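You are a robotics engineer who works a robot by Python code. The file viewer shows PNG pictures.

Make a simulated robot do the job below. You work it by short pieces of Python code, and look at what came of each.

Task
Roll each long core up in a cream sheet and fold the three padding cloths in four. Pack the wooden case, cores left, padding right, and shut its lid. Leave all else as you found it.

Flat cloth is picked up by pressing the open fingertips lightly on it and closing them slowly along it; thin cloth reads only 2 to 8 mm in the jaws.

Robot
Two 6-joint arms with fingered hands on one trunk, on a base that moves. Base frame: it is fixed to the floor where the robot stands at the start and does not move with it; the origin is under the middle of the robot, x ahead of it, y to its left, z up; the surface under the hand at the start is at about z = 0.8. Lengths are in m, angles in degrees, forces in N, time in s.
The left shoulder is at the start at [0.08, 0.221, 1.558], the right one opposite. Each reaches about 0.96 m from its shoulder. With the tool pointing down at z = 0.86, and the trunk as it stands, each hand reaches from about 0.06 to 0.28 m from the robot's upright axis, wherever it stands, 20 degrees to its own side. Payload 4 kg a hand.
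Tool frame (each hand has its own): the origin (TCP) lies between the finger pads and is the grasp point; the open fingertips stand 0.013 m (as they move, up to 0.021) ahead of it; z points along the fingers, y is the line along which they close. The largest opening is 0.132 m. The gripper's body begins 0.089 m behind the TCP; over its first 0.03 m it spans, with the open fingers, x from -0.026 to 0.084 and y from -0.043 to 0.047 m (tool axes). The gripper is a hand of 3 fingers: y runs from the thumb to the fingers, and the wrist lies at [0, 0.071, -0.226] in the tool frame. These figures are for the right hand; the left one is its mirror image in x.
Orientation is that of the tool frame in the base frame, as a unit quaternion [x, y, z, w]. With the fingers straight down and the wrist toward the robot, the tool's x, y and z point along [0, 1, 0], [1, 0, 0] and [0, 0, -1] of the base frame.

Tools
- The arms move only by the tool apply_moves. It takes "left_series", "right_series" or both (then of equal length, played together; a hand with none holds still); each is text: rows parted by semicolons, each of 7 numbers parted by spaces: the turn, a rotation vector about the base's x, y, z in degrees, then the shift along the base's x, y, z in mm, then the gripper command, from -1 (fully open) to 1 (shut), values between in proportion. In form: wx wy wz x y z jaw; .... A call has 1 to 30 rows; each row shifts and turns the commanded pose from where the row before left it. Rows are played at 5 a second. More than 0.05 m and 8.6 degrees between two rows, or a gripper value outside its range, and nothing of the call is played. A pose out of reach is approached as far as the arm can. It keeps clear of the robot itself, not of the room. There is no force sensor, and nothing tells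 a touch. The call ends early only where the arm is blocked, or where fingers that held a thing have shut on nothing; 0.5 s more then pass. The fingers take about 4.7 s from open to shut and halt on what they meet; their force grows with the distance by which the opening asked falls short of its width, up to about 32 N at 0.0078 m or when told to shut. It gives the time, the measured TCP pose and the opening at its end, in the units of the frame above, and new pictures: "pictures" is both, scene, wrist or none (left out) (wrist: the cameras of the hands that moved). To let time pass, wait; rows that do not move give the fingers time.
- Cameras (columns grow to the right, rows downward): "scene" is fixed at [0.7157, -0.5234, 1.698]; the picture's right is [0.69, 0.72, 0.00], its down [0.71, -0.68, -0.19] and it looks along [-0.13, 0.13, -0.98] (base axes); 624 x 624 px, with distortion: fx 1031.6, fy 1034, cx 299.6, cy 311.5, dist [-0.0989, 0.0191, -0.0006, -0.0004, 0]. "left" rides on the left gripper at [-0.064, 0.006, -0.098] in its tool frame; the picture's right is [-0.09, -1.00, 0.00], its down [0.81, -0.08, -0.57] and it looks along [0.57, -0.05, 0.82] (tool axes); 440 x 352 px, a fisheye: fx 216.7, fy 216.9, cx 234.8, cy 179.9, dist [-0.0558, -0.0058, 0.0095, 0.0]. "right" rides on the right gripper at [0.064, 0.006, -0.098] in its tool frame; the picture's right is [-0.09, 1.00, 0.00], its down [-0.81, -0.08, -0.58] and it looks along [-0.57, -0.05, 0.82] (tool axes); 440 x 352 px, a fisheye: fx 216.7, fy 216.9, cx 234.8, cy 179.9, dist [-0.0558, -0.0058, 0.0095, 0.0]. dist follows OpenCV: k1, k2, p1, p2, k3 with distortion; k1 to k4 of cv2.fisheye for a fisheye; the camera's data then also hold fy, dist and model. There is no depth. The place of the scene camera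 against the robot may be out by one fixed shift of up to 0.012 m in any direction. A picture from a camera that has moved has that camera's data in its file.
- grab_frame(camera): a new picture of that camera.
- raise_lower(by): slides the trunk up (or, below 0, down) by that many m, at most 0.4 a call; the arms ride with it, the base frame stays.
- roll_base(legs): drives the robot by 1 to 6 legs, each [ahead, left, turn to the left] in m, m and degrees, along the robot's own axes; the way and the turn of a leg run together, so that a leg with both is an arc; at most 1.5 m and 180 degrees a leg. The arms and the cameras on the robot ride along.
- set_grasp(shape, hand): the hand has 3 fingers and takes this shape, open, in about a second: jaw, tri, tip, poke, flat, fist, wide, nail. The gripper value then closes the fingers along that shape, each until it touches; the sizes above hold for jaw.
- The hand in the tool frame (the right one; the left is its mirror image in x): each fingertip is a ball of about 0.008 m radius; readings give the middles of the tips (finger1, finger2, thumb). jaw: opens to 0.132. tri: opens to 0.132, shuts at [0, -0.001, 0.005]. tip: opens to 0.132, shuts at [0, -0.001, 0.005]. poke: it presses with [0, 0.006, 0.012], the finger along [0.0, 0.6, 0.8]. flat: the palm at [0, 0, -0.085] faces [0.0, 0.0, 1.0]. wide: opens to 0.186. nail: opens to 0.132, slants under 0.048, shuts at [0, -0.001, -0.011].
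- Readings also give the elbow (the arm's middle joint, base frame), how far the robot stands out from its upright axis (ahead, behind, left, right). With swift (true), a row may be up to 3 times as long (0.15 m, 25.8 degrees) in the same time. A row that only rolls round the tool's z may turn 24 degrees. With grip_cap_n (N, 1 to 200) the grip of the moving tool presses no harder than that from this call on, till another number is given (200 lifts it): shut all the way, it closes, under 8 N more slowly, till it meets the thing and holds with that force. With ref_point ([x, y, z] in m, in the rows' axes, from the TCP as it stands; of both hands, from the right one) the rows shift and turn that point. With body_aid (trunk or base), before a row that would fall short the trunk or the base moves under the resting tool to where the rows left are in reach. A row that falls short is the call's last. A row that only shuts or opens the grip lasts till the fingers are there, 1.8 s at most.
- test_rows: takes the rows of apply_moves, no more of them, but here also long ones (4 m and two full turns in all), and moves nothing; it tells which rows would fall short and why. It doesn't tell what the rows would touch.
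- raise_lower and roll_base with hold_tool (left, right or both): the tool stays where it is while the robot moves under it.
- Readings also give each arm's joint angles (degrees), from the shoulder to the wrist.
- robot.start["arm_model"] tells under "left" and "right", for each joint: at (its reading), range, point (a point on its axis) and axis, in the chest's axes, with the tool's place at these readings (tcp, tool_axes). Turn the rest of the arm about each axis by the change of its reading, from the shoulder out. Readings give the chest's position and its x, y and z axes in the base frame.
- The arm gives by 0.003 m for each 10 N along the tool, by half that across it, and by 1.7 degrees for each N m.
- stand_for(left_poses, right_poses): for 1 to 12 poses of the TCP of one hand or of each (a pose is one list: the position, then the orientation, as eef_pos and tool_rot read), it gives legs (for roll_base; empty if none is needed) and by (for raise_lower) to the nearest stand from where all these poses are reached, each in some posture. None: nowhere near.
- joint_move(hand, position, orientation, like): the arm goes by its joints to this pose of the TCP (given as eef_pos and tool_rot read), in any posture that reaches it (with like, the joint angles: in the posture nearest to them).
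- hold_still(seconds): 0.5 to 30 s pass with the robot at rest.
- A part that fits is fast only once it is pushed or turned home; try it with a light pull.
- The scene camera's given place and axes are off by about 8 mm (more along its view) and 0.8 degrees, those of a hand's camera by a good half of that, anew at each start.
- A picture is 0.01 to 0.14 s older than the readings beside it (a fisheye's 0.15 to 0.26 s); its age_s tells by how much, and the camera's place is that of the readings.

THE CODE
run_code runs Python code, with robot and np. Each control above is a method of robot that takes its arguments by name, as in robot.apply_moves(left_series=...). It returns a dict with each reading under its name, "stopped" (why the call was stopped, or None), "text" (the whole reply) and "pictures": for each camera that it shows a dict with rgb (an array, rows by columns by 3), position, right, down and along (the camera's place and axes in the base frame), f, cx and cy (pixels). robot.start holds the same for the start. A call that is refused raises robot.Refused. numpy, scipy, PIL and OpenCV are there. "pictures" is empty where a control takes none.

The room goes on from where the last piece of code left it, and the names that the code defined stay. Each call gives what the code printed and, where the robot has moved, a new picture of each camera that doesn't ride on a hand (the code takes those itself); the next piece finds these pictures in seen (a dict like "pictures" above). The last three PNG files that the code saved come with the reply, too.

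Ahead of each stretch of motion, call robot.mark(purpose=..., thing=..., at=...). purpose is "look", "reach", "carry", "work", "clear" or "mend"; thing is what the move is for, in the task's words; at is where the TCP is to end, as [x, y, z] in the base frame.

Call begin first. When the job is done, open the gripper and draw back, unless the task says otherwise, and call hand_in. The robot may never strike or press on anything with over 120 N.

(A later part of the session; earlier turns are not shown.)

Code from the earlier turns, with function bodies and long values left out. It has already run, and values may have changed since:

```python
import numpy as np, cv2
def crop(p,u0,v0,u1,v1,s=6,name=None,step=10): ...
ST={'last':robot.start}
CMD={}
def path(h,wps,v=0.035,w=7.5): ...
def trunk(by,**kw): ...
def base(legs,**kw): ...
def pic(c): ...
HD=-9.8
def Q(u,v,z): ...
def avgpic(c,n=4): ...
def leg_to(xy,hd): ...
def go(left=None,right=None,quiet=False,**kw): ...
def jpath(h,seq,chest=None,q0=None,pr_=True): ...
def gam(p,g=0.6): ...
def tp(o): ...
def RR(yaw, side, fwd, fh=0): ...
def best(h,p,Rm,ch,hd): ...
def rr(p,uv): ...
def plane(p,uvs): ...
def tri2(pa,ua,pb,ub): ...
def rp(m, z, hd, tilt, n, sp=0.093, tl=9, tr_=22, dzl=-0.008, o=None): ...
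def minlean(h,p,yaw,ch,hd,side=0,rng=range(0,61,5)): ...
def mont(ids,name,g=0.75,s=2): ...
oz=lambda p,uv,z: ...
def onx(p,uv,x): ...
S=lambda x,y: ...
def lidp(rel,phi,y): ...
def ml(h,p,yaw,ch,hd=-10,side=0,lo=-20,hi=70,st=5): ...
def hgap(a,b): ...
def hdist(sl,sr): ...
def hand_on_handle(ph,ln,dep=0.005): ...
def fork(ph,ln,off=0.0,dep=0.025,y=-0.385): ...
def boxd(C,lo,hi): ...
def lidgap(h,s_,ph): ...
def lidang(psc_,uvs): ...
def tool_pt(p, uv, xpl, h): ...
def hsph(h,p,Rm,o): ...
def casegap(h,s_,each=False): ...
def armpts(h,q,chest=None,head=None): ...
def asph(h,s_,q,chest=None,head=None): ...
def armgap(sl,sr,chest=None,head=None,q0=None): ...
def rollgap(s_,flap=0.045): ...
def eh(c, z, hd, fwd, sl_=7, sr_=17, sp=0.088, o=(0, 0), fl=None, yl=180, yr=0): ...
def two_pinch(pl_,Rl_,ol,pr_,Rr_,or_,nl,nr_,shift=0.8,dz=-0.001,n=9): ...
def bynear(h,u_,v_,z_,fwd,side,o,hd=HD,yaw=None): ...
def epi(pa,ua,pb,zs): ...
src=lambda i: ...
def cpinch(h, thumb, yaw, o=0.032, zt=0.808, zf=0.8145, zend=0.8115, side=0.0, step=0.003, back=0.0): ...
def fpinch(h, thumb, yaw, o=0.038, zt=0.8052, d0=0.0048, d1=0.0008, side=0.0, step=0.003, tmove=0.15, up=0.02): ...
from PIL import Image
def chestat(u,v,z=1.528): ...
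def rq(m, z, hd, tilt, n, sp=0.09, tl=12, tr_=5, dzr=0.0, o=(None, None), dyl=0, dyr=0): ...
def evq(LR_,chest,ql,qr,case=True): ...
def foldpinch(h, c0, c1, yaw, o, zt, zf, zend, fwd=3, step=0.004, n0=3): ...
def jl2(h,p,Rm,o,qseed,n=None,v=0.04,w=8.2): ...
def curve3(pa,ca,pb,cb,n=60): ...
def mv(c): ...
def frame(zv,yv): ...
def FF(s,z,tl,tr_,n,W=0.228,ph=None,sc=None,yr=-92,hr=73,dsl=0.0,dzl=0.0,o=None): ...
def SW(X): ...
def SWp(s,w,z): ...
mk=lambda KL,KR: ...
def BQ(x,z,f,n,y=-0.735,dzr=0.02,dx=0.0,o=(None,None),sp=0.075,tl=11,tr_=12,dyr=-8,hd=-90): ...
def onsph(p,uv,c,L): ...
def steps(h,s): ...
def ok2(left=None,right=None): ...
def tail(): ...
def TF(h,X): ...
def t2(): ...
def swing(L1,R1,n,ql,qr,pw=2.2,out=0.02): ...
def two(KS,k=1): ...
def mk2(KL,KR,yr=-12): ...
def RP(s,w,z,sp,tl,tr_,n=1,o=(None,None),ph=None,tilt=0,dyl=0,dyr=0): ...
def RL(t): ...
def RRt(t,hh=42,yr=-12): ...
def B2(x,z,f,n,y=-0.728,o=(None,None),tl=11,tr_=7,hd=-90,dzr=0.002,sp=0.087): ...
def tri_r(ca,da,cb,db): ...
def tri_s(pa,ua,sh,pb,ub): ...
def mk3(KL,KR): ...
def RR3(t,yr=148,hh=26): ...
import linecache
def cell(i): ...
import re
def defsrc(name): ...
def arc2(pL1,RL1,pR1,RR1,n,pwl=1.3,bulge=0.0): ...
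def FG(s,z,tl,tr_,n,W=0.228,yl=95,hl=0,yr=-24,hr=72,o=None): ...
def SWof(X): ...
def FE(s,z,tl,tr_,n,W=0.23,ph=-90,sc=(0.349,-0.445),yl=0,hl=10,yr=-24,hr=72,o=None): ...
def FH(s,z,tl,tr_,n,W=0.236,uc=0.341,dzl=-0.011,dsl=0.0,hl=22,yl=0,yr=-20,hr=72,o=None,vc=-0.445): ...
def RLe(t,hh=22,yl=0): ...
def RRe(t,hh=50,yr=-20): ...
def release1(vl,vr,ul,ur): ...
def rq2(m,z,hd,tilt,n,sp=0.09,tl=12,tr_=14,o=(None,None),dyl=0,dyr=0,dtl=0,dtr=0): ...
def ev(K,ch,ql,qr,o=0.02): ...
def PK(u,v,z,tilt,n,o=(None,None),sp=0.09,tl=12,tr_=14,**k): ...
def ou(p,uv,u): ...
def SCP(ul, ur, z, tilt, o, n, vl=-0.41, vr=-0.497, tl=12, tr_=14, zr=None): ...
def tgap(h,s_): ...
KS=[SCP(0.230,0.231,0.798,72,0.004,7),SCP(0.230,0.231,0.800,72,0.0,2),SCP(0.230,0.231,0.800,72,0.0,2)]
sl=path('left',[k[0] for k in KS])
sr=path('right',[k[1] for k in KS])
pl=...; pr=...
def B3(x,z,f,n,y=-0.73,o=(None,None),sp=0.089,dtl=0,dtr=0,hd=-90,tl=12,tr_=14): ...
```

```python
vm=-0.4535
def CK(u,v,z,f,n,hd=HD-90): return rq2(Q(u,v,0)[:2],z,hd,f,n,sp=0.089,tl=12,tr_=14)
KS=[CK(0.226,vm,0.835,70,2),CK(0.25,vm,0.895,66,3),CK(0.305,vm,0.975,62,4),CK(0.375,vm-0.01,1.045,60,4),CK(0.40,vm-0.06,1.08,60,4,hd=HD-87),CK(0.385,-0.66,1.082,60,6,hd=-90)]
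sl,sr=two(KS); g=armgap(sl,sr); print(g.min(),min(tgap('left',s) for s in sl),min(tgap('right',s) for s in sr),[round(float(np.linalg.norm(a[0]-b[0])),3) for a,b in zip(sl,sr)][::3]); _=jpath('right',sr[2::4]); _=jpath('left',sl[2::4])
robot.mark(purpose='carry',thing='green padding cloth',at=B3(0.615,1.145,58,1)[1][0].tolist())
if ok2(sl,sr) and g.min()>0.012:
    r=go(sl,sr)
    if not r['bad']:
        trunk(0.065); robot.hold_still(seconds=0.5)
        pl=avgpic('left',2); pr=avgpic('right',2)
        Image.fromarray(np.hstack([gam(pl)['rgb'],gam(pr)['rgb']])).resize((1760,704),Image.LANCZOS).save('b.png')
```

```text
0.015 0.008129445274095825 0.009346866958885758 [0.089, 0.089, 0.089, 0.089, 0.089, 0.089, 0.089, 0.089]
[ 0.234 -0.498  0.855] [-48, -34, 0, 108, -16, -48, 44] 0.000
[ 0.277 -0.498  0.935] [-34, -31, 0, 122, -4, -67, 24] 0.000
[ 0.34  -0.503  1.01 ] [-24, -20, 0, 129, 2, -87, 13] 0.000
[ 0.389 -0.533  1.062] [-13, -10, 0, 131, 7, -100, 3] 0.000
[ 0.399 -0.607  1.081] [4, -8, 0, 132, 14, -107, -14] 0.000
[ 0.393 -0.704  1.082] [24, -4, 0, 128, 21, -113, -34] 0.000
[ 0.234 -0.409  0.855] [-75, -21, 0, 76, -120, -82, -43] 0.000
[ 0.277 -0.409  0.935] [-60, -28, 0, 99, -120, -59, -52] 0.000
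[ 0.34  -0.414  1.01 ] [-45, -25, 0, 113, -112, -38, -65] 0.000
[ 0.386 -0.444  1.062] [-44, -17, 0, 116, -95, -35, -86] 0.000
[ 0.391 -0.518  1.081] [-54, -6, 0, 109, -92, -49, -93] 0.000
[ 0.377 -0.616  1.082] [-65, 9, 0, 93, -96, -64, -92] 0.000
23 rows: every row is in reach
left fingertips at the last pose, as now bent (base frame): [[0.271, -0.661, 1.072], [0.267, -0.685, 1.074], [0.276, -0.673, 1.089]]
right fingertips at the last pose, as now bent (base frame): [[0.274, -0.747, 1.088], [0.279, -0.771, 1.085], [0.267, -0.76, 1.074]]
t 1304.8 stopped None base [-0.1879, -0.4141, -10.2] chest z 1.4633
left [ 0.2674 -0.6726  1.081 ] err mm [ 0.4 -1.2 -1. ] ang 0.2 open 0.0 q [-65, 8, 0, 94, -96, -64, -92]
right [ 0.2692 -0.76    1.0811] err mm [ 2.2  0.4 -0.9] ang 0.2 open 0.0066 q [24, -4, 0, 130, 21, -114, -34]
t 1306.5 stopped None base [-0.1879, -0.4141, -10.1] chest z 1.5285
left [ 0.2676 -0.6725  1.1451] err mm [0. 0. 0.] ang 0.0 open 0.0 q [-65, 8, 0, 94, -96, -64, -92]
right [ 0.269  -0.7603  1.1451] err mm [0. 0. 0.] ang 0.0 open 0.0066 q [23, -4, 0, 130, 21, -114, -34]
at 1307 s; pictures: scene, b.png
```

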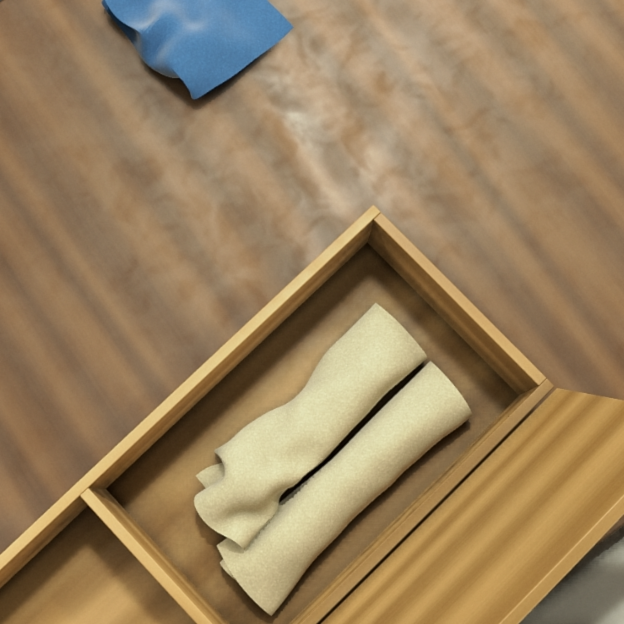

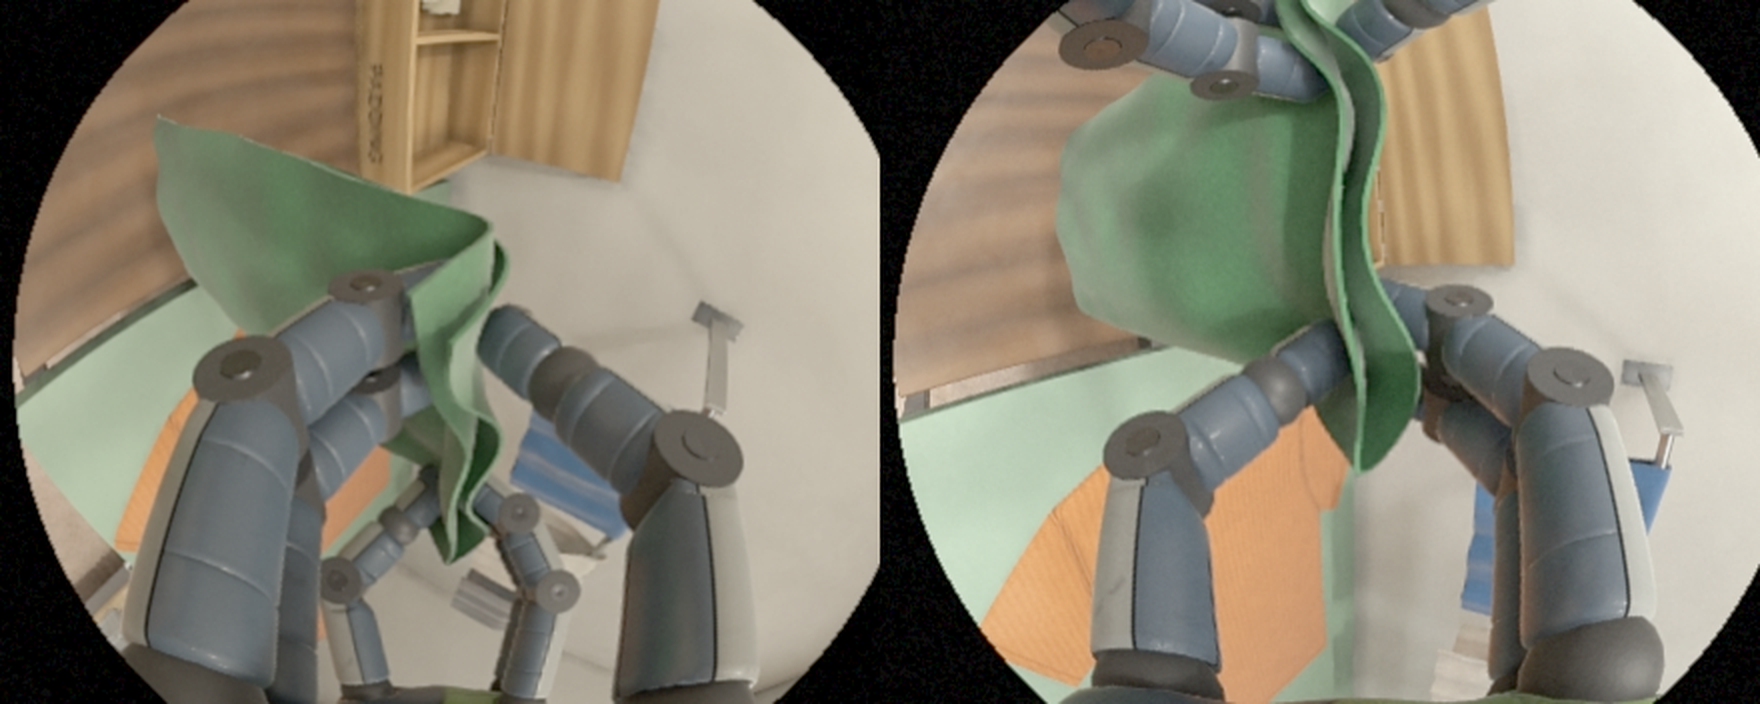

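```python
r=base([leg_to(Q(0.23,-0.39,0),HD)]); robot.hold_still(seconds=1.5)
pl=avgpic('left',3); pr=avgpic('right',3); ps=pic('scene')
Image.fromarray(np.hstack([gam(pl)['rgb'],gam(pr)['rgb']])).resize((1760,704),Image.LANCZOS).save('b.png')
```

```text
t 1310.6 stopped None base [0.1607, -0.4181, -9.5] chest z 1.5284
left [ 0.6166 -0.677   1.1462] err mm [0. 0. 0.] ang 0.0 open 0.0 q [-65, 8, 0, 94, -96, -64, -92]
right [ 0.6186 -0.7646  1.146 ] err mm [0. 0. 0.] ang 0.0 open 0.0066 q [24, -4, 0, 130, 21, -113, -34]
at 1313 s; pictures: scene, b.png
```

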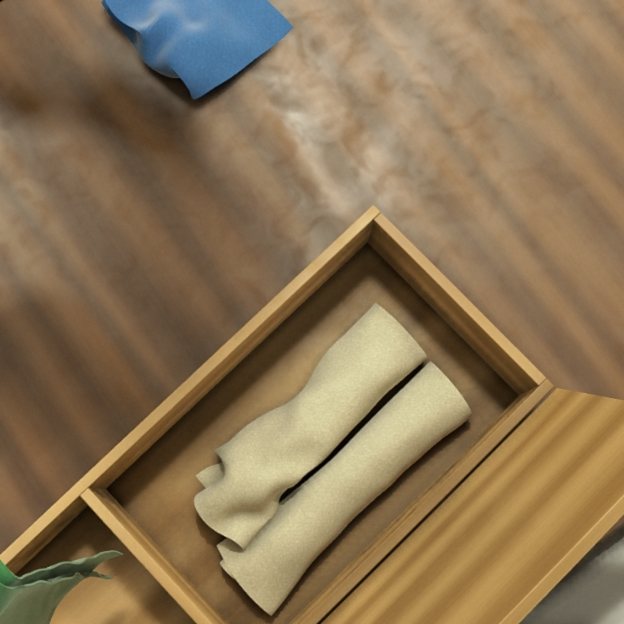

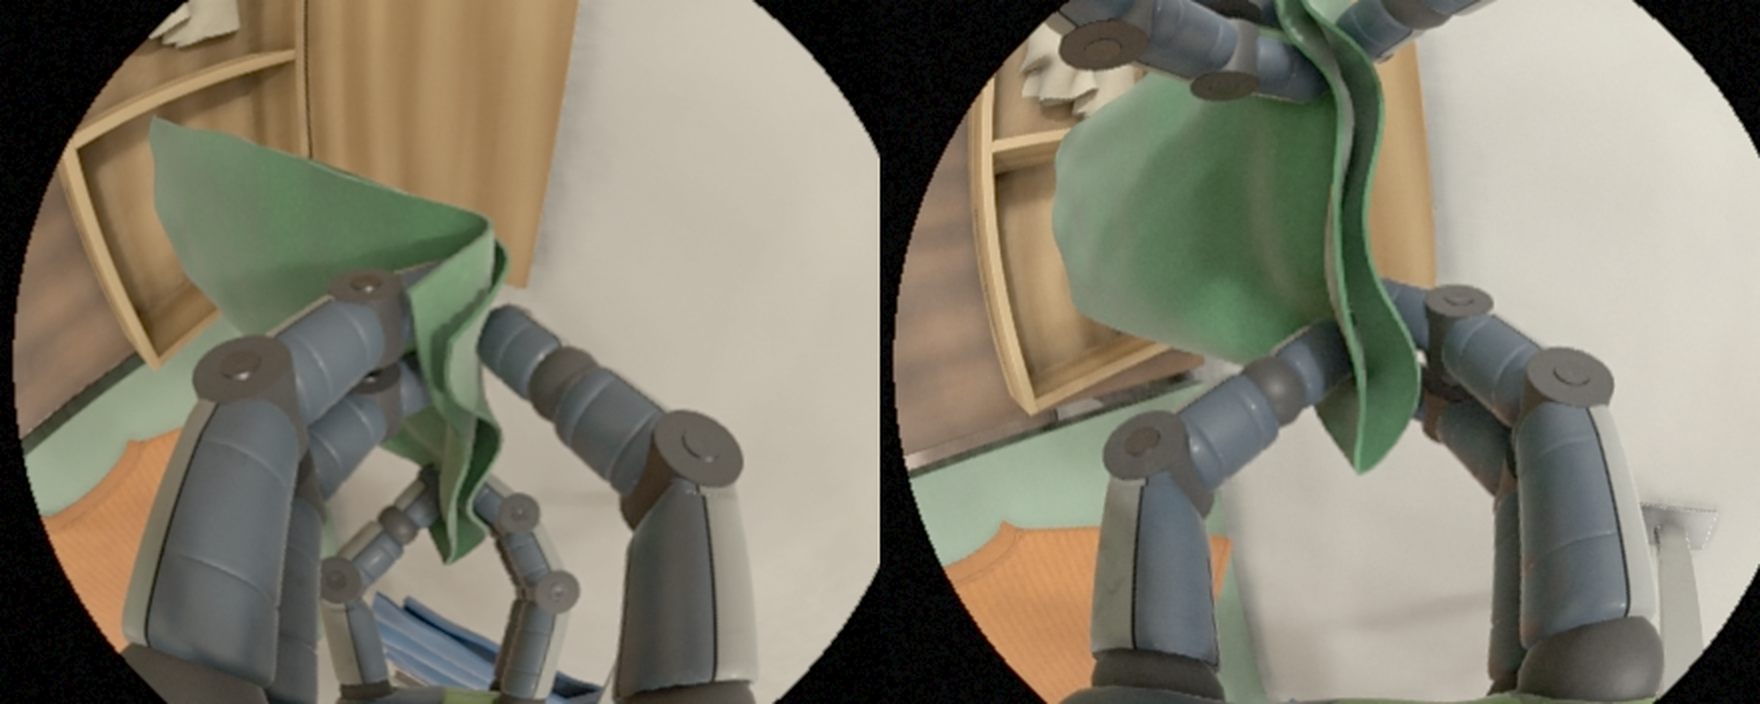

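```python
crop(gam(ps,.6),0,500,160,624,6,'c.png',step=20)
X,e=tri2(ps,(124,554),pl,(77,59)); print('near-layer corner',X.round(3),e)
X,e=tri2(pl,(77,59),pr,(95,65)); print('l/r?',X.round(3),e)
for z in (0.89,0.90,0.91): print(z,oz(ps,(124,554),z).round(3),oz(ps,(113,578),z).round(3),'R closed',oz(pr,(98,156),z).round(3),oz(pr,(87,108),z).round(3),oz(pl,(77,59),z).round(3),oz(pl,(80,105),z).round(3))
print('bay corners L',oz(pl,(40,75),0.881).round(3),oz(pl,(79,178),0.881).round(3),oz(pl,(147,30),0.881).round(3),'R',oz(pr,(57,76),0.881).round(3),oz(pr,(77,200),0.881).round(3))
```

```text
near-layer corner [ 0.646 -0.644  0.882] 0.005171682005692278
l/r? [ 0.64  -0.637  0.919] 0.011325574598938706
0.89 [ 0.649 -0.647  0.89 ] [ 0.657 -0.665  0.89 ] R closed [ 0.643 -0.771  0.89 ] [ 0.637 -0.695  0.89 ] [ 0.638 -0.636  0.89 ] [ 0.628 -0.703  0.89 ]
0.9 [ 0.65  -0.645  0.9  ] [ 0.657 -0.663  0.9  ] R closed [ 0.639 -0.77   0.9  ] [ 0.634 -0.696  0.9  ] [ 0.635 -0.634  0.9  ] [ 0.625 -0.699  0.9  ]
0.91 [ 0.651 -0.644  0.91 ] [ 0.658 -0.662  0.91 ] R closed [ 0.635 -0.768  0.91 ] [ 0.63  -0.697  0.91 ] [ 0.632 -0.633  0.91 ] [ 0.622 -0.695  0.91 ]
bay corners L [ 0.583 -0.633  0.881] [ 0.584 -0.817  0.881] [ 0.769 -0.628  0.881] R [ 0.592 -0.634  0.881] [ 0.589 -0.823  0.881]
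at 1313 s; pictures: c.png
```

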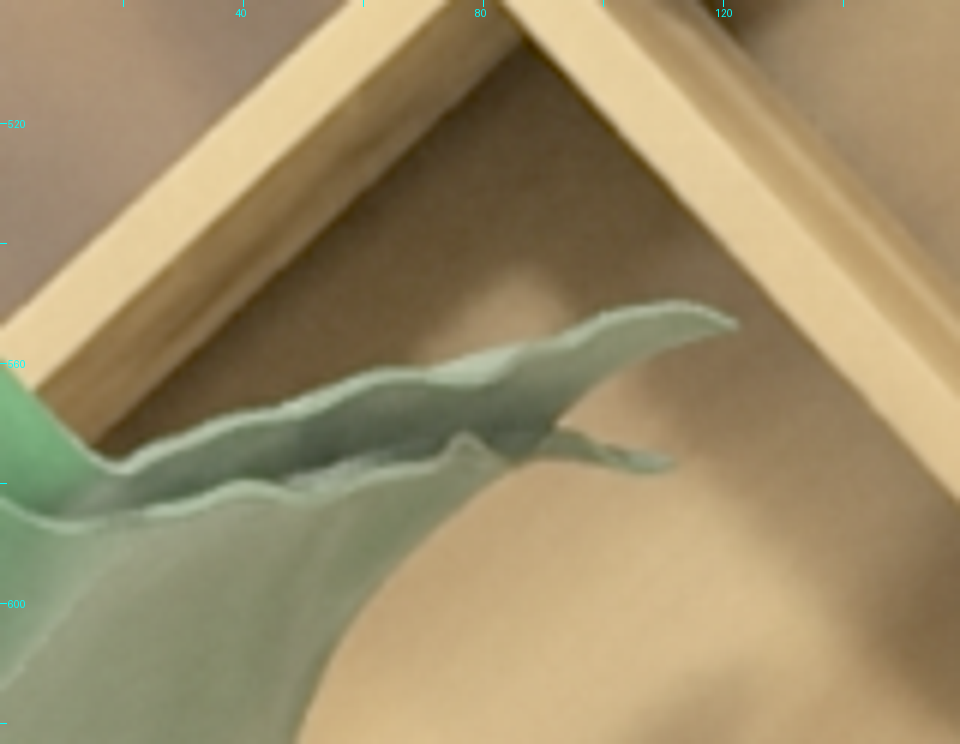

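```python
yb=-0.736
KS=[B3(0.603,1.105,56,3,y=-0.732),B3(0.599,1.068,52,3,y=yb),B3(0.632,1.056,48,2,y=yb),B3(0.668,1.038,42,2,y=yb),B3(0.712,0.998,34,3,y=yb),B3(0.746,0.958,27,3,y=yb)]
sl,sr=two(KS); g=armgap(sl,sr); print(g.min(),min(casegap('left',s) for s in sl),min(casegap('right',s) for s in sr))
robot.mark(purpose='work',thing='second fold of the green padding cloth, in the right bay',at=KS[-1][1][0].tolist())
if ok2(sl,sr) and g.min()>0.012:
    r=go(sl,sr); robot.hold_still(seconds=0.5)
    pl=avgpic('left',3); pr=avgpic('right',3); ps=pic('scene')
    Image.fromarray(np.hstack([gam(pl)['rgb'],gam(pr)['rgb']])).resize((1760,704),Image.LANCZOS).save('b.png')
```

```text
0.004 0.04133255286795993 0.03999665612819043
16 rows: every row is in reach
left fingertips at the last pose, as now bent (base frame): [[0.744, -0.68, 0.948], [0.742, -0.703, 0.953], [0.757, -0.691, 0.96]]
right fingertips at the last pose, as now bent (base frame): [[0.754, -0.767, 0.961], [0.756, -0.79, 0.956], [0.741, -0.779, 0.954]]
at 1313 s; pictures: scene
```

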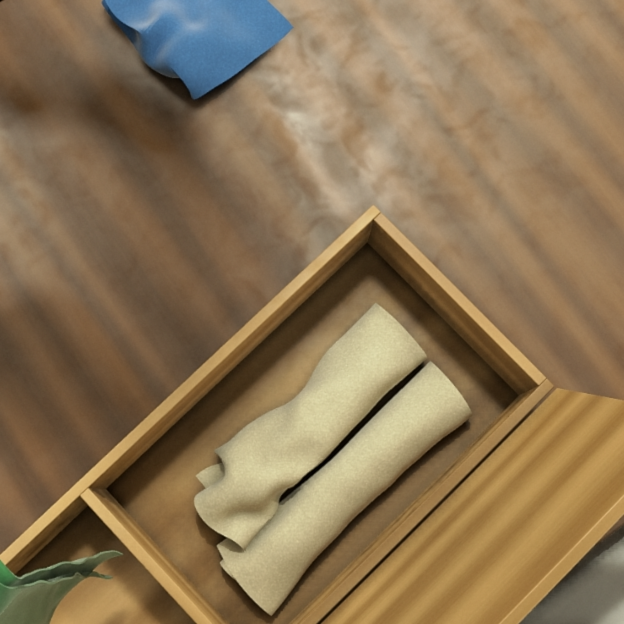

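```python
print(g)
for tl,tr_ in [(12,18),(15,14),(15,18)]:
    KS=[B3(0.603,1.105,56,3,y=-0.732,tl=tl,tr_=tr_),B3(0.599,1.068,52,3,y=yb,tl=tl,tr_=tr_),B3(0.632,1.056,48,2,y=yb,tl=tl,tr_=tr_),B3(0.668,1.038,42,2,y=yb,tl=tl,tr_=tr_),B3(0.712,0.998,34,3,y=yb,tl=tl,tr_=tr_),B3(0.746,0.958,27,3,y=yb,tl=tl,tr_=tr_)]
    sl,sr=two(KS); print(tl,tr_,armgap(sl,sr))
```

```text
[0.01  0.007 0.006 0.004 0.004 0.005 0.008 0.013 0.017 0.02  0.02  0.02
 0.02  0.02  0.02  0.02 ]
12 18 [0.011 0.009 0.007 0.006 0.005 0.006 0.01  0.016 0.02  0.025 0.029 0.029
 0.029 0.029 0.029 0.029]
15 14 [0.013 0.014 0.015 0.014 0.013 0.014 0.018 0.023 0.026 0.026 0.026 0.026
 0.026 0.026 0.026 0.026]
15 18 [0.014 0.015 0.018 0.016 0.015 0.017 0.02  0.026 0.031 0.035 0.035 0.035
 0.035 0.035 0.035 0.035]
at 1313 s; pictures: none, as the robot has not moved
```

```python
k=dict(tl=15,tr_=15)
KS=[B3(0.603,1.105,56,3,y=-0.732,**k),B3(0.599,1.068,52,3,y=yb,**k),B3(0.632,1.056,48,2,y=yb,**k),B3(0.668,1.038,42,2,y=yb,**k),B3(0.712,0.998,34,3,y=yb,tl=13),B3(0.746,0.958,27,3,y=yb)]
sl,sr=two(KS); g=armgap(sl,sr); print(g.min(),min(casegap('left',s) for s in sl),min(casegap('right',s) for s in sr))
if ok2(sl,sr) and g.min()>0.011:
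    r=go(sl,sr); robot.hold_still(seconds=0.5)
    pl=avgpic('left',3); pr=avgpic('right',3); ps=pic('scene')
    Image.fromarray(np.hstack([gam(pl)['rgb'],gam(pr)['rgb']])).resize((1760,704),Image.LANCZOS).save('b.png')
```

```text
0.013 0.04133255286795993 0.03999665612819043
16 rows: every row is in reach
left fingertips at the last pose, as now bent (base frame): [[0.744, -0.68, 0.948], [0.742, -0.703, 0.953], [0.757, -0.691, 0.96]]
right fingertips at the last pose, as now bent (base frame): [[0.754, -0.767, 0.961], [0.756, -0.79, 0.956], [0.741, -0.779, 0.954]]
t 1316.5 stopped None base [0.1607, -0.4181, -9.5] chest z 1.5284
left [ 0.7455 -0.6915  0.9576] err mm [-0.5  0.  -0.4] ang 0.2 open 0.0 q [-45, 25, 0, 58, -66, -45, -91]
right [ 0.7461 -0.7798  0.9576] err mm [ 0.1  0.7 -0.4] ang 0.1 open 0.0067 q [10, 25, 0, 69, 6, -110, -27]
at 1318 s; pictures: scene, b.png
```

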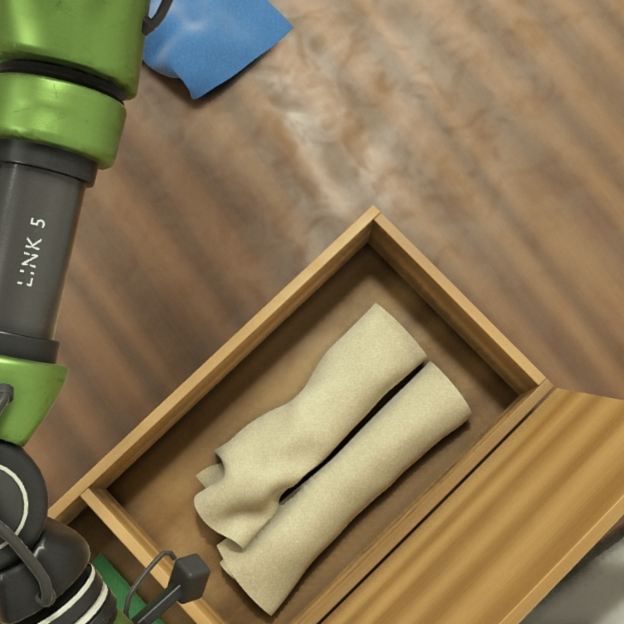

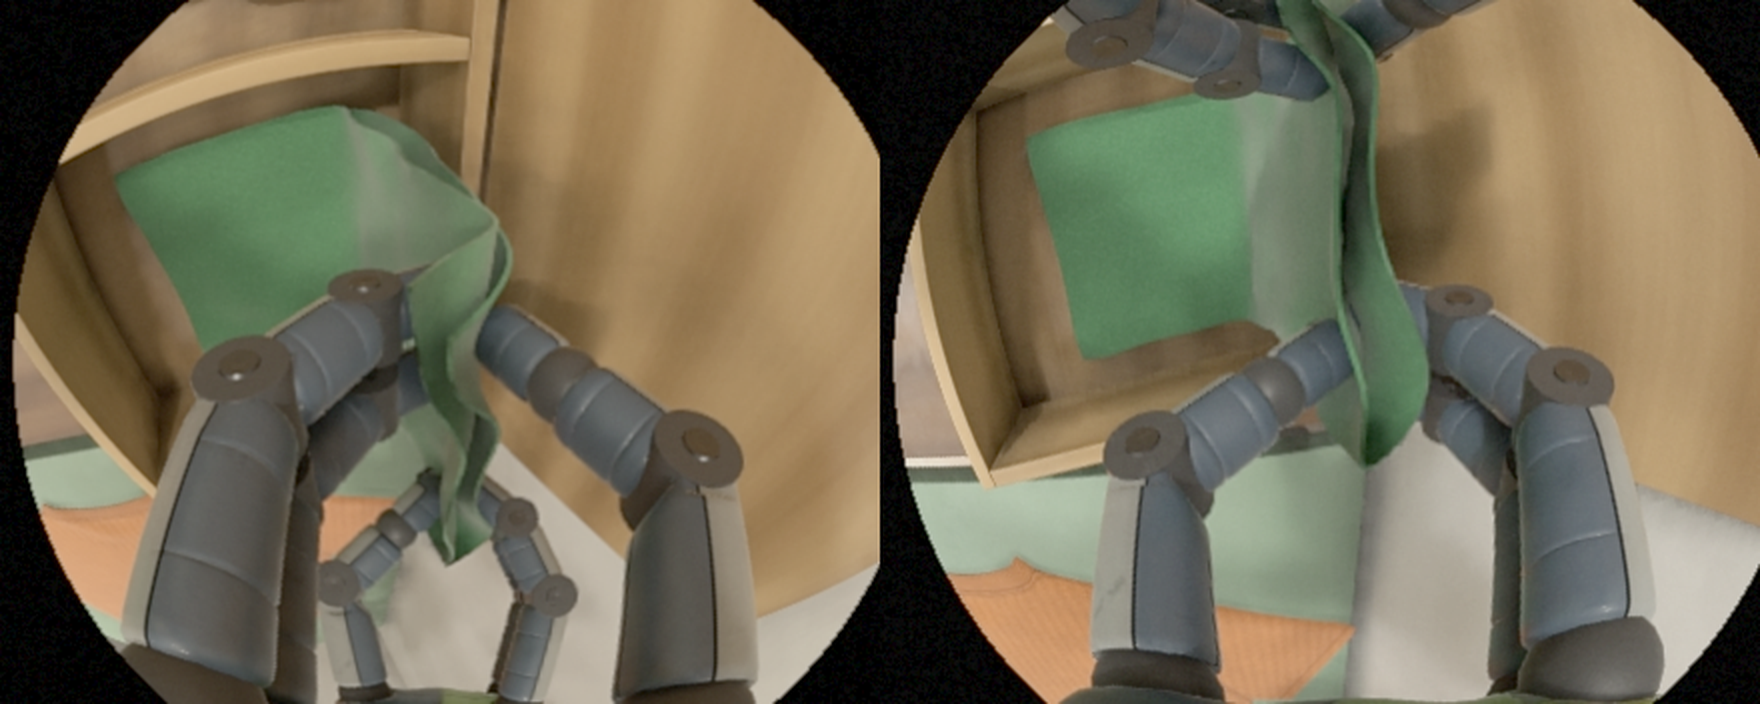

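```python
print('open end',oz(pl,(58,90),0.815).round(3),oz(pr,(74,70),0.815).round(3),oz(ps,(99,555),0.815).round(3),'closed end',oz(pr,(103,179),0.815).round(3),'mid',oz(pl,(98,170),0.815).round(3))
print('lift-off',oz(pl,(172,54),0.818).round(3),oz(pr,(187,160),0.818).round(3),'floor corners',oz(pr,(68,204),0.81).round(3),oz(pr,(48,56),0.81).round(3),oz(pl,(200,33),0.81).round(3))
```

```text
open end [ 0.62  -0.663  0.815] [ 0.629 -0.669  0.815] [ 0.629 -0.674  0.815] closed end [ 0.645 -0.802  0.815] mid [ 0.633 -0.78   0.815]
lift-off [ 0.742 -0.658  0.818] [ 0.749 -0.803  0.818] floor corners [ 0.585 -0.821  0.81 ] [ 0.59  -0.636  0.81 ] [ 0.773 -0.639  0.81 ]
at 1318 s; pictures: none, as the robot has not moved
```

```python
KS=[B3(0.756,0.926,24,2,y=yb),B3(0.748,0.896,21,2,y=yb),B3(0.718,0.871,18,3,y=yb,hd=-88),B3(0.690,0.851,15,3,y=yb,hd=-86),B3(0.673,0.838,12,3,y=yb,hd=-84)]
sl,sr=two(KS); g=armgap(sl,sr); print(g.min(),min(casegap('left',s) for s in sl),min(casegap('right',s) for s in sr)); _=jpath('left',sl[-1:]); _=jpath('right',sr[-1:])
if ok2(sl,sr) and g.min()>0.011 and min(casegap('right',s) for s in sr)>0.004:
    r=go(sl,sr); robot.hold_still(seconds=0.5)
    pl=avgpic('left',3); pr=avgpic('right',3); ps=pic('scene')
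    Image.fromarray(np.hstack([gam(pl)['rgb'],gam(pr)['rgb']])).resize((1760,704),Image.LANCZOS).save('b.png')
```

```text
0.02 0.011112422970896547 0.013435310522048834
[ 0.776 -0.568  0.838] [-49, 35, 0, 24, -67, -44, -68] 0.000
[ 0.801 -0.654  0.838] [11, 34, 0, 32, -2, -97, -32] 0.000
13 rows: every row is in reach
left fingertips at the last pose, as now bent (base frame): [[0.663, -0.681, 0.829], [0.664, -0.704, 0.834], [0.68, -0.69, 0.837]]
right fingertips at the last pose, as now bent (base frame): [[0.684, -0.766, 0.839], [0.688, -0.789, 0.834], [0.671, -0.78, 0.836]]
t 1321.8 stopped None base [0.1607, -0.4181, -9.5] chest z 1.5284
left [ 0.6684 -0.6906  0.8386] err mm [0.1 1.1 0.6] ang 0.2 open 0.0 q [-49, 31, 0, 32, -63, -45, -72]
right [ 0.677  -0.7794  0.8381] err mm [-0.7  0.9  0.1] ang 0.3 open 0.0068 q [10, 31, 0, 38, -2, -99, -32]
at 1322 s; pictures: scene, b.png
```

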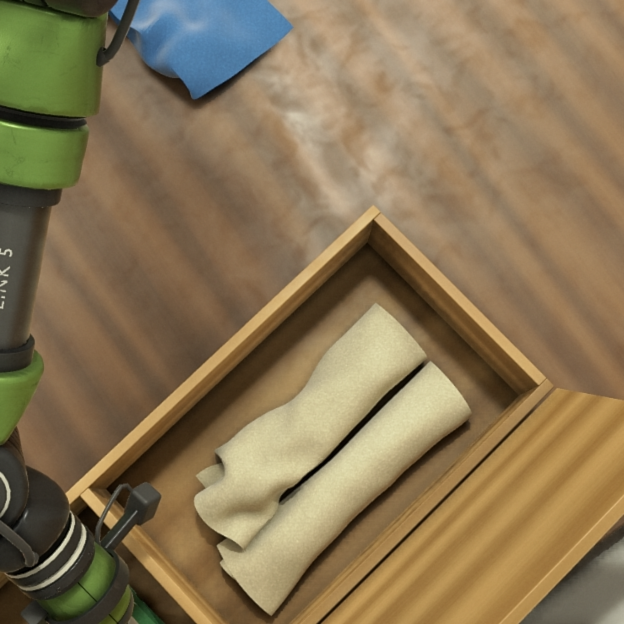

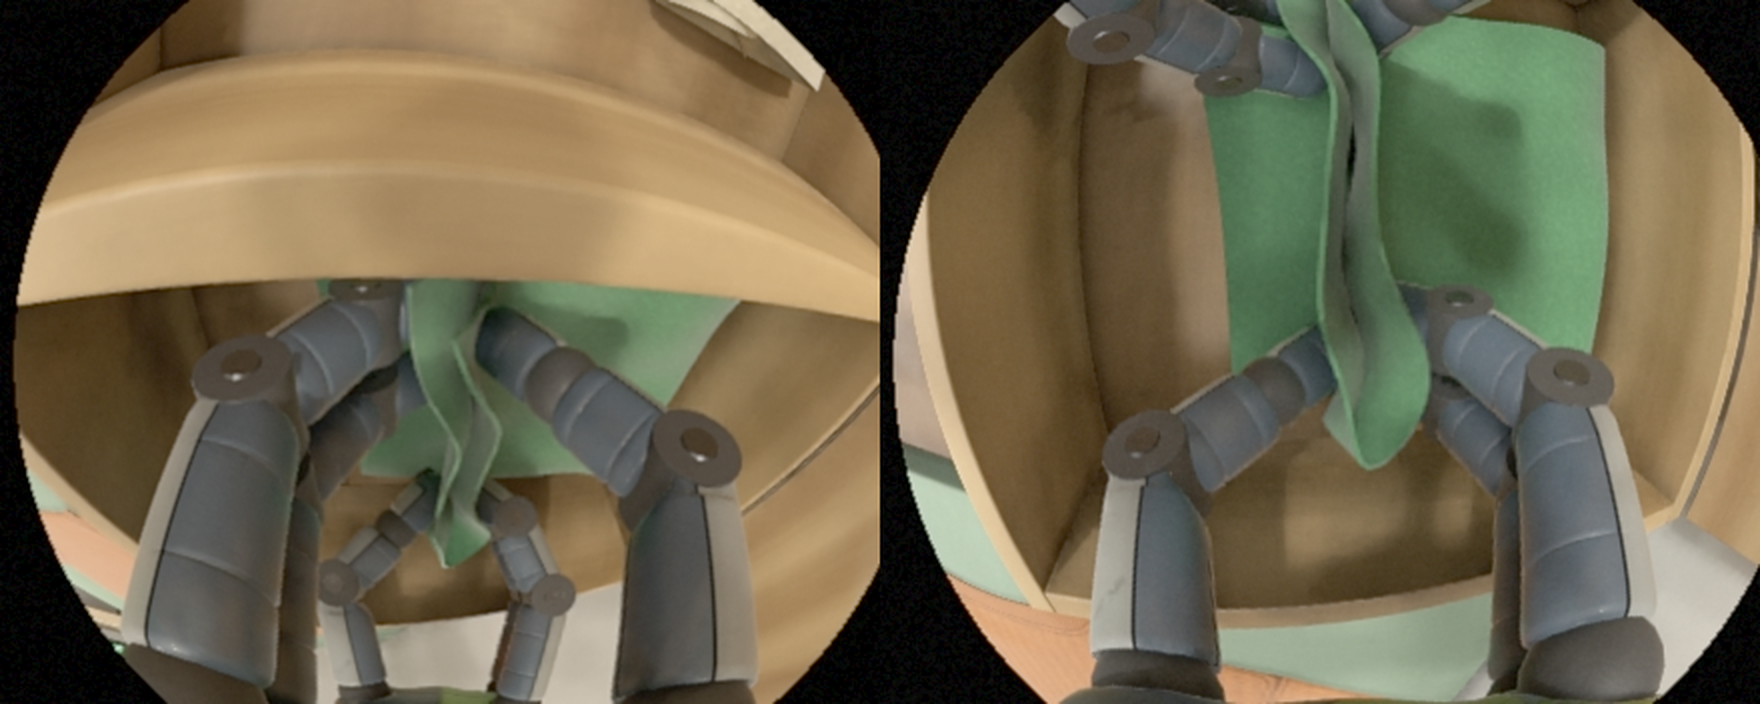

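```python
KS=[B3(0.671,0.836,10,2,y=yb,hd=-84,o=(0.008,0.008)),B3(0.663,0.837,6,4,y=yb,hd=-86,o=(0.03,0.03)),B3(0.657,0.846,4,3,y=yb,hd=-89,o=(0.032,0.032)),B3(0.646,0.872,5,3,y=yb,o=(0.032,0.032)),B3(0.635,0.90,10,3,y=yb,o=(0.032,0.032)),B3(0.635,0.945,24,3,y=-0.725,o=(0.035,0.035),sp=0.10)]
sl,sr=two(KS); g=armgap(sl,sr); print(g.min(),[round(casegap('left',s),3) for s in sl],[round(casegap('right',s),3) for s in sr]); _=jpath('right',sr[5::3])
print(ok2(sl,sr))
```

```text
0.02 [np.float64(0.01), np.float64(0.009), np.float64(0.009), np.float64(0.009), np.float64(0.008), np.float64(0.006), np.float64(0.005), np.float64(0.005), np.float64(0.006), np.float64(0.006), np.float64(0.006), np.float64(0.007), np.float64(0.006), np.float64(0.01), np.float64(0.014), np.float64(0.022), np.float64(0.032), np.float64(0.044)] [np.float64(0.012), np.float64(0.011), np.float64(0.011), np.float64(0.011), np.float64(0.011), np.float64(0.012), np.float64(0.01), np.float64(0.008), np.float64(0.007), np.float64(0.007), np.float64(0.006), np.float64(0.005), np.float64(0.007), np.float64(0.01), np.float64(0.015), np.float64(0.022), np.float64(0.033), np.float64(0.045)]
[ 0.789 -0.656  0.838] [10, 40, 0, 19, -3, -96, -29] 0.000
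[ 0.781 -0.657  0.847] [11, 36, 0, 30, -2, -104, -26] 0.000
[ 0.769 -0.659  0.872] [11, 28, 0, 49, -2, -113, -27] 0.000
[ 0.759 -0.66   0.901] [12, 20, 0, 66, -1, -115, -28] 0.025
[ 0.758 -0.656  0.945] [15, 10, 0, 87, 3, -115, -30] 0.014
18 rows: right hand would fall short: row 13, 14, 15, 16, 17 (row 13: joint 5 at its end (1 is at the shoulder); short by 0.007 m and 1.0 degrees; the last pose is in reach with the trunk moved by 0.05 m; with body_aid the robot looks for a place from which the rows are in reach)
left fingertips at the last pose, as now bent (base frame): [[0.633, -0.664, 0.935], [0.63, -0.687, 0.94], [0.646, -0.675, 0.946]]
right fingertips at the last pose, as now bent (base frame): [[0.642, -0.761, 0.948], [0.645, -0.785, 0.943], [0.629, -0.774, 0.942]]
False
at 1322 s; pictures: scene
```

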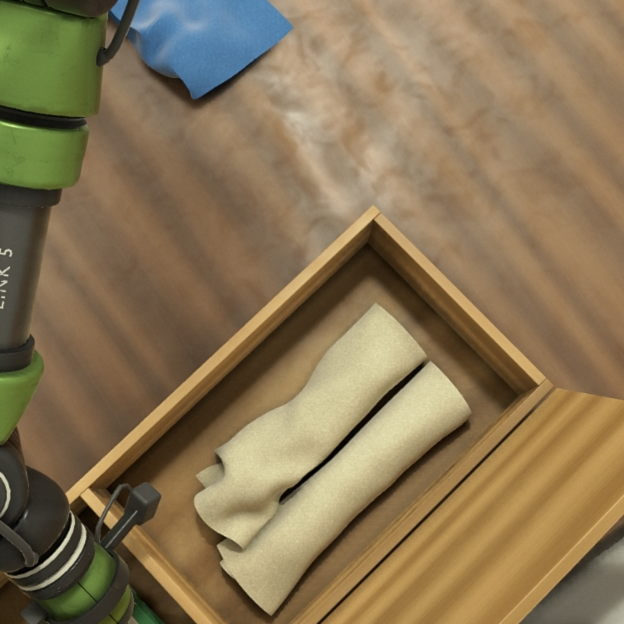

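```python
KS=[B3(0.671,0.836,10,2,y=yb,hd=-84,o=(0.008,0.008)),B3(0.663,0.837,6,4,y=yb,hd=-86,o=(0.03,0.03)),B3(0.657,0.846,4,3,y=yb,hd=-89,o=(0.032,0.032)),B3(0.648,0.872,7,3,y=yb,o=(0.032,0.032)),B3(0.642,0.90,16,3,y=yb,o=(0.032,0.032)),B3(0.64,0.945,30,3,y=-0.725,o=(0.035,0.035),sp=0.10,tl=15)]
sl,sr=two(KS); g=armgap(sl,sr); cg=min(min(casegap('left',s) for s in sl),min(casegap('right',s) for s in sr)); print(g.min(),cg)
robot.mark(purpose='clear',thing='green padding cloth',at=KS[-1][1][0].tolist())
if ok2(sl,sr) and g.min()>0.011 and cg>0.004:
    r=go(sl,sr); robot.hold_still(seconds=0.5)
    pl=avgpic('left',3); pr=avgpic('right',3); ps=pic('scene')
    Image.fromarray(np.hstack([gam(pl)['rgb'],gam(pr)['rgb']])).resize((1760,704),Image.LANCZOS).save('b.png')
```

```text
0.02 0.004724613772579258
18 rows: every row is in reach
left fingertips at the last pose, as now bent (base frame): [[0.639, -0.664, 0.935], [0.635, -0.687, 0.94], [0.651, -0.675, 0.947]]
right fingertips at the last pose, as now bent (base frame): [[0.647, -0.761, 0.949], [0.65, -0.785, 0.944], [0.634, -0.774, 0.941]]
t 1326.7 stopped None base [0.1607, -0.4181, -9.5] chest z 1.5284
left [ 0.6407 -0.6741  0.9458] err mm [0.7 0.9 0.8] ang 0.4 open 0.035 q [-55, 11, 0, 74, -70, -53, -85]
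right [ 0.6397 -0.7743  0.9455] err mm [-0.3  0.7  0.5] ang 0.2 open 0.0346 q [15, 6, 0, 92, 6, -112, -31]
at 1327 s; pictures: scene, b.png
```

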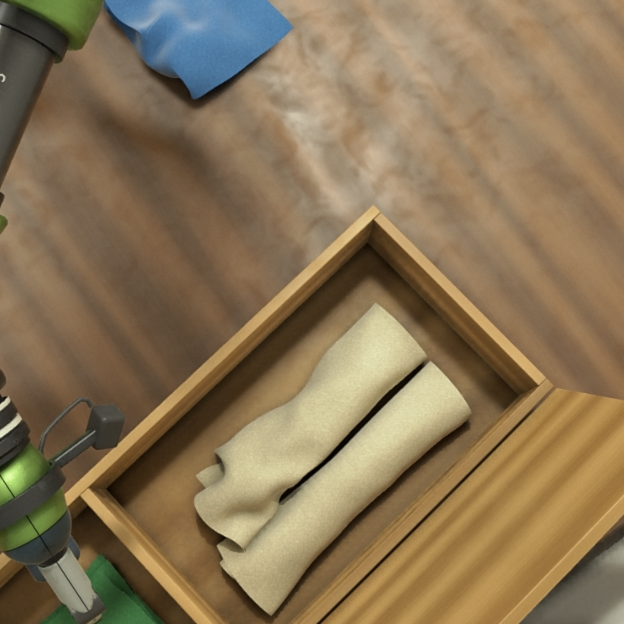

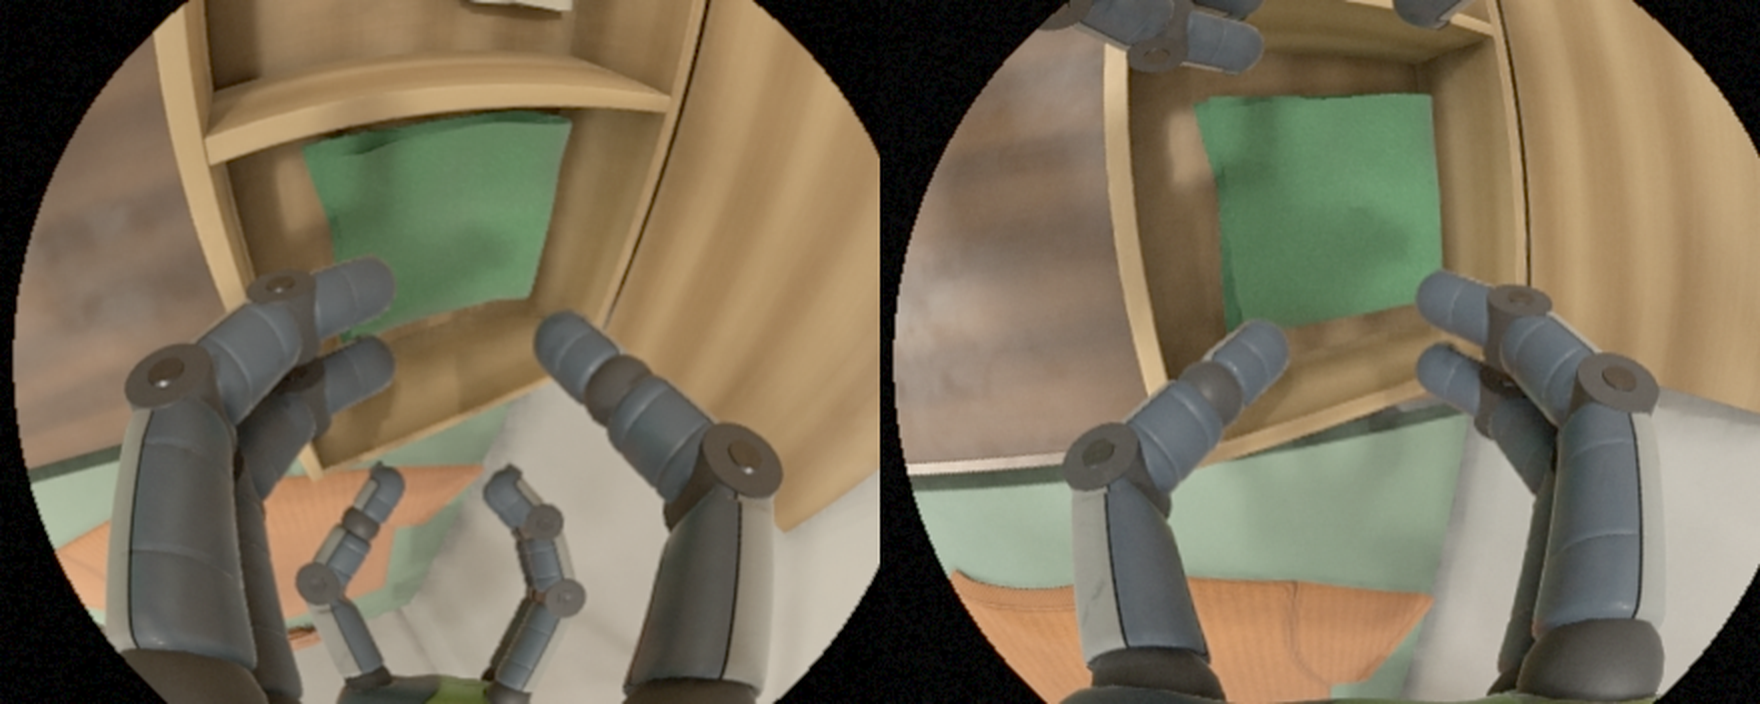

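```python
robot.mark(purpose='reach',thing='blue padding cloth corner',at=Q(0.417,-0.152,0.81).tolist())
r=base([leg_to(Q(-0.04,-0.25,0),HD)])
ps=avgpic('scene',3); pl=avgpic('left',2); pr=avgpic('right',2)
crop(gam(ps,.8),90,0,310,110,5,'a.png',step=20)
print(defsrc('edgepinch')); print(defsrc('pinch')); print(defsrc('sympinch'))
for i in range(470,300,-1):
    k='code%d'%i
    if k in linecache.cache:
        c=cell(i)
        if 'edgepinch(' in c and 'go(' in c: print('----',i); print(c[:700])
```

```text
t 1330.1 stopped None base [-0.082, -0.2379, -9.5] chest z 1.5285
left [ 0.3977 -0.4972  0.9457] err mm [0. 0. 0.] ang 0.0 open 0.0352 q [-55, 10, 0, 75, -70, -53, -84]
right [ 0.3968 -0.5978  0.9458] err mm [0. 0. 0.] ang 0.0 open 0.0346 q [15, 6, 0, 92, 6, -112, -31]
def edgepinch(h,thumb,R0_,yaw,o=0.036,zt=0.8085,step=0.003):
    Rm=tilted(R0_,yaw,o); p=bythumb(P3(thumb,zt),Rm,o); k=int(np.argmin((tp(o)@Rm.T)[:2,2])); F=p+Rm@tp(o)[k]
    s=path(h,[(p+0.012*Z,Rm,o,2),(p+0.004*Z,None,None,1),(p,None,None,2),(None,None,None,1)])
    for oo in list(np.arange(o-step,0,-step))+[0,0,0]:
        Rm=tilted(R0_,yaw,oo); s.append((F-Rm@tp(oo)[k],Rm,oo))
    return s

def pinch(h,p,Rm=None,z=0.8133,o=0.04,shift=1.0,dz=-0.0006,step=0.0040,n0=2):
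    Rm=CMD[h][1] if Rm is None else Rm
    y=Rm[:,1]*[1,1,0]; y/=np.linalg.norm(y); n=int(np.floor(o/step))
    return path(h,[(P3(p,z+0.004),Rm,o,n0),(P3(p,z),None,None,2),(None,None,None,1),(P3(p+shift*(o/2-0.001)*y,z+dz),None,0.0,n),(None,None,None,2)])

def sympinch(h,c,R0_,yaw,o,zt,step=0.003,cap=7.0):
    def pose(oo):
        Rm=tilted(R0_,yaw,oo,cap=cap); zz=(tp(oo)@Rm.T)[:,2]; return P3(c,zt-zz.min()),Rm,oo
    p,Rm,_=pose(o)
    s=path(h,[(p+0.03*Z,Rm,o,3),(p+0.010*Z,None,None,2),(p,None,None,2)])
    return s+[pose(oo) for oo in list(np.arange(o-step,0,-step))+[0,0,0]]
at 1330 s; pictures: scene, a.png
```

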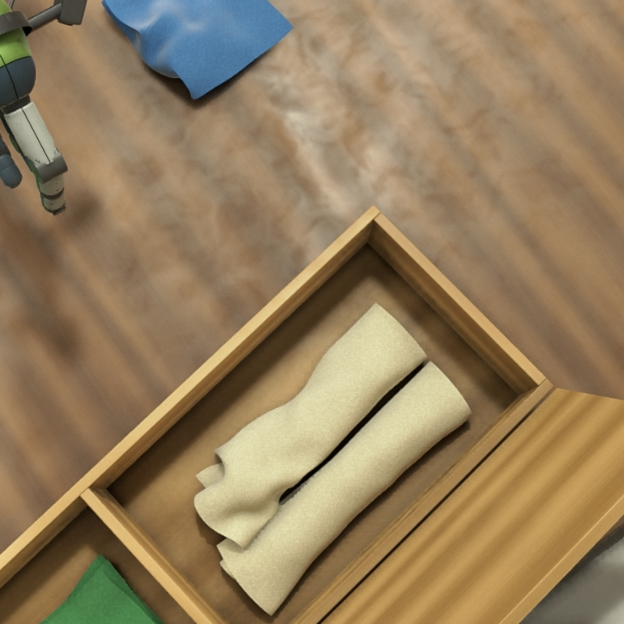

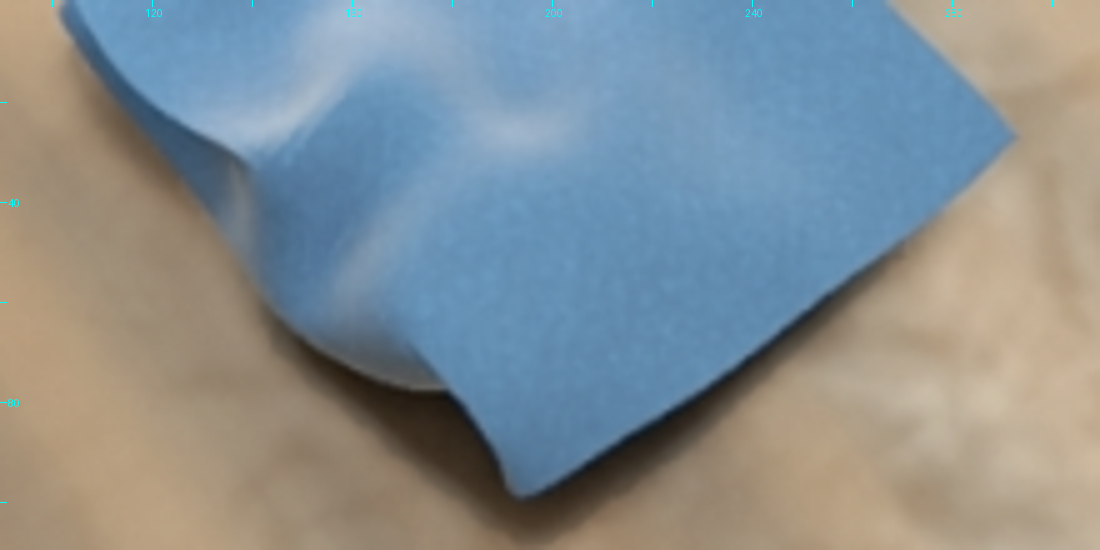

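```python
print(defsrc('tilted')); print(defsrc('bythumb')); print(defsrc('tp'))
hits=[i for i in range(0,560) if 'code%d'%i in linecache.cache and len(linecache.cache['code%d'%i])>2 and re.search(r'(edgepinch|[^a-z_]pinch|sympinch|two_pinch)\(',cell(i)) and 'defsrc' not in cell(i)]
print(hits)
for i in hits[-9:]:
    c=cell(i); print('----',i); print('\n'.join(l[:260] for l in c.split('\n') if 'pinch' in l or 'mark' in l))
```

```text
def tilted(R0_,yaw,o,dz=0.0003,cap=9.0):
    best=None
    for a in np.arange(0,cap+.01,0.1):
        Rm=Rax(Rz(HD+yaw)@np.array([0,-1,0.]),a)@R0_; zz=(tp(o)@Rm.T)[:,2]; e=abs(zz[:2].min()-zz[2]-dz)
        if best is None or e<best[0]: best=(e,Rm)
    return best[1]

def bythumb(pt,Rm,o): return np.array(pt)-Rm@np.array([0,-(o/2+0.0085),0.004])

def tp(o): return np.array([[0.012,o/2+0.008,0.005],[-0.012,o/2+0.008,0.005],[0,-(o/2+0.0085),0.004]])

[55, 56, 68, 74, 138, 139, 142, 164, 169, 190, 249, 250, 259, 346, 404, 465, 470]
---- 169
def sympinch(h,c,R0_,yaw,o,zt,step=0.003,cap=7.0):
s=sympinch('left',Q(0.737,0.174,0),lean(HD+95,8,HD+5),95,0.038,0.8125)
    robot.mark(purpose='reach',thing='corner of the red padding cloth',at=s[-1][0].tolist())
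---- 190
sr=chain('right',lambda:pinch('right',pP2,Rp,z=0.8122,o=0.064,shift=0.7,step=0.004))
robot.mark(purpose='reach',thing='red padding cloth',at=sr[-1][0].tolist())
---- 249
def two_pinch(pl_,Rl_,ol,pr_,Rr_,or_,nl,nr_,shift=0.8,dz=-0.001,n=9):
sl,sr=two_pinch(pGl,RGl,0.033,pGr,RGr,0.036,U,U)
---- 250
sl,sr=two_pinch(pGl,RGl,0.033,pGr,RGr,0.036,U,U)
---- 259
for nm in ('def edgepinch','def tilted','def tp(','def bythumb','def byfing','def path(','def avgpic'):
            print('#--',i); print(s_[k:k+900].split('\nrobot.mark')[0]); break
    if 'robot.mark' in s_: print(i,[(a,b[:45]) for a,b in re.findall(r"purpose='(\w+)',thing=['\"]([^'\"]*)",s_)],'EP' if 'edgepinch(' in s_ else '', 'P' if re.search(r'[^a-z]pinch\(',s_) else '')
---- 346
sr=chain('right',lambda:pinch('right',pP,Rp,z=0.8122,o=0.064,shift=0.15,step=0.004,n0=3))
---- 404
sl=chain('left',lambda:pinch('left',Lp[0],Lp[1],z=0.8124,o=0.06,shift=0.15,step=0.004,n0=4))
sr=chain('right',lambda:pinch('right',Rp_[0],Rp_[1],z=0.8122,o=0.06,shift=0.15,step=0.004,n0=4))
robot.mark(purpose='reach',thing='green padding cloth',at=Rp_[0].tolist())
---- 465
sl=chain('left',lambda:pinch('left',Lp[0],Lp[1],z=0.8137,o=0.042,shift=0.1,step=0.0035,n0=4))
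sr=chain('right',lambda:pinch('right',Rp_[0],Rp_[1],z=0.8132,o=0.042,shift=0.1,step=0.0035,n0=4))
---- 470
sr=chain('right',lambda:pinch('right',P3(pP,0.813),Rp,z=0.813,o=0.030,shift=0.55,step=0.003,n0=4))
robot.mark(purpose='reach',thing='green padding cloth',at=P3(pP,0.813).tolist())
at 1330 s; pictures: none, as the robot has not moved
```

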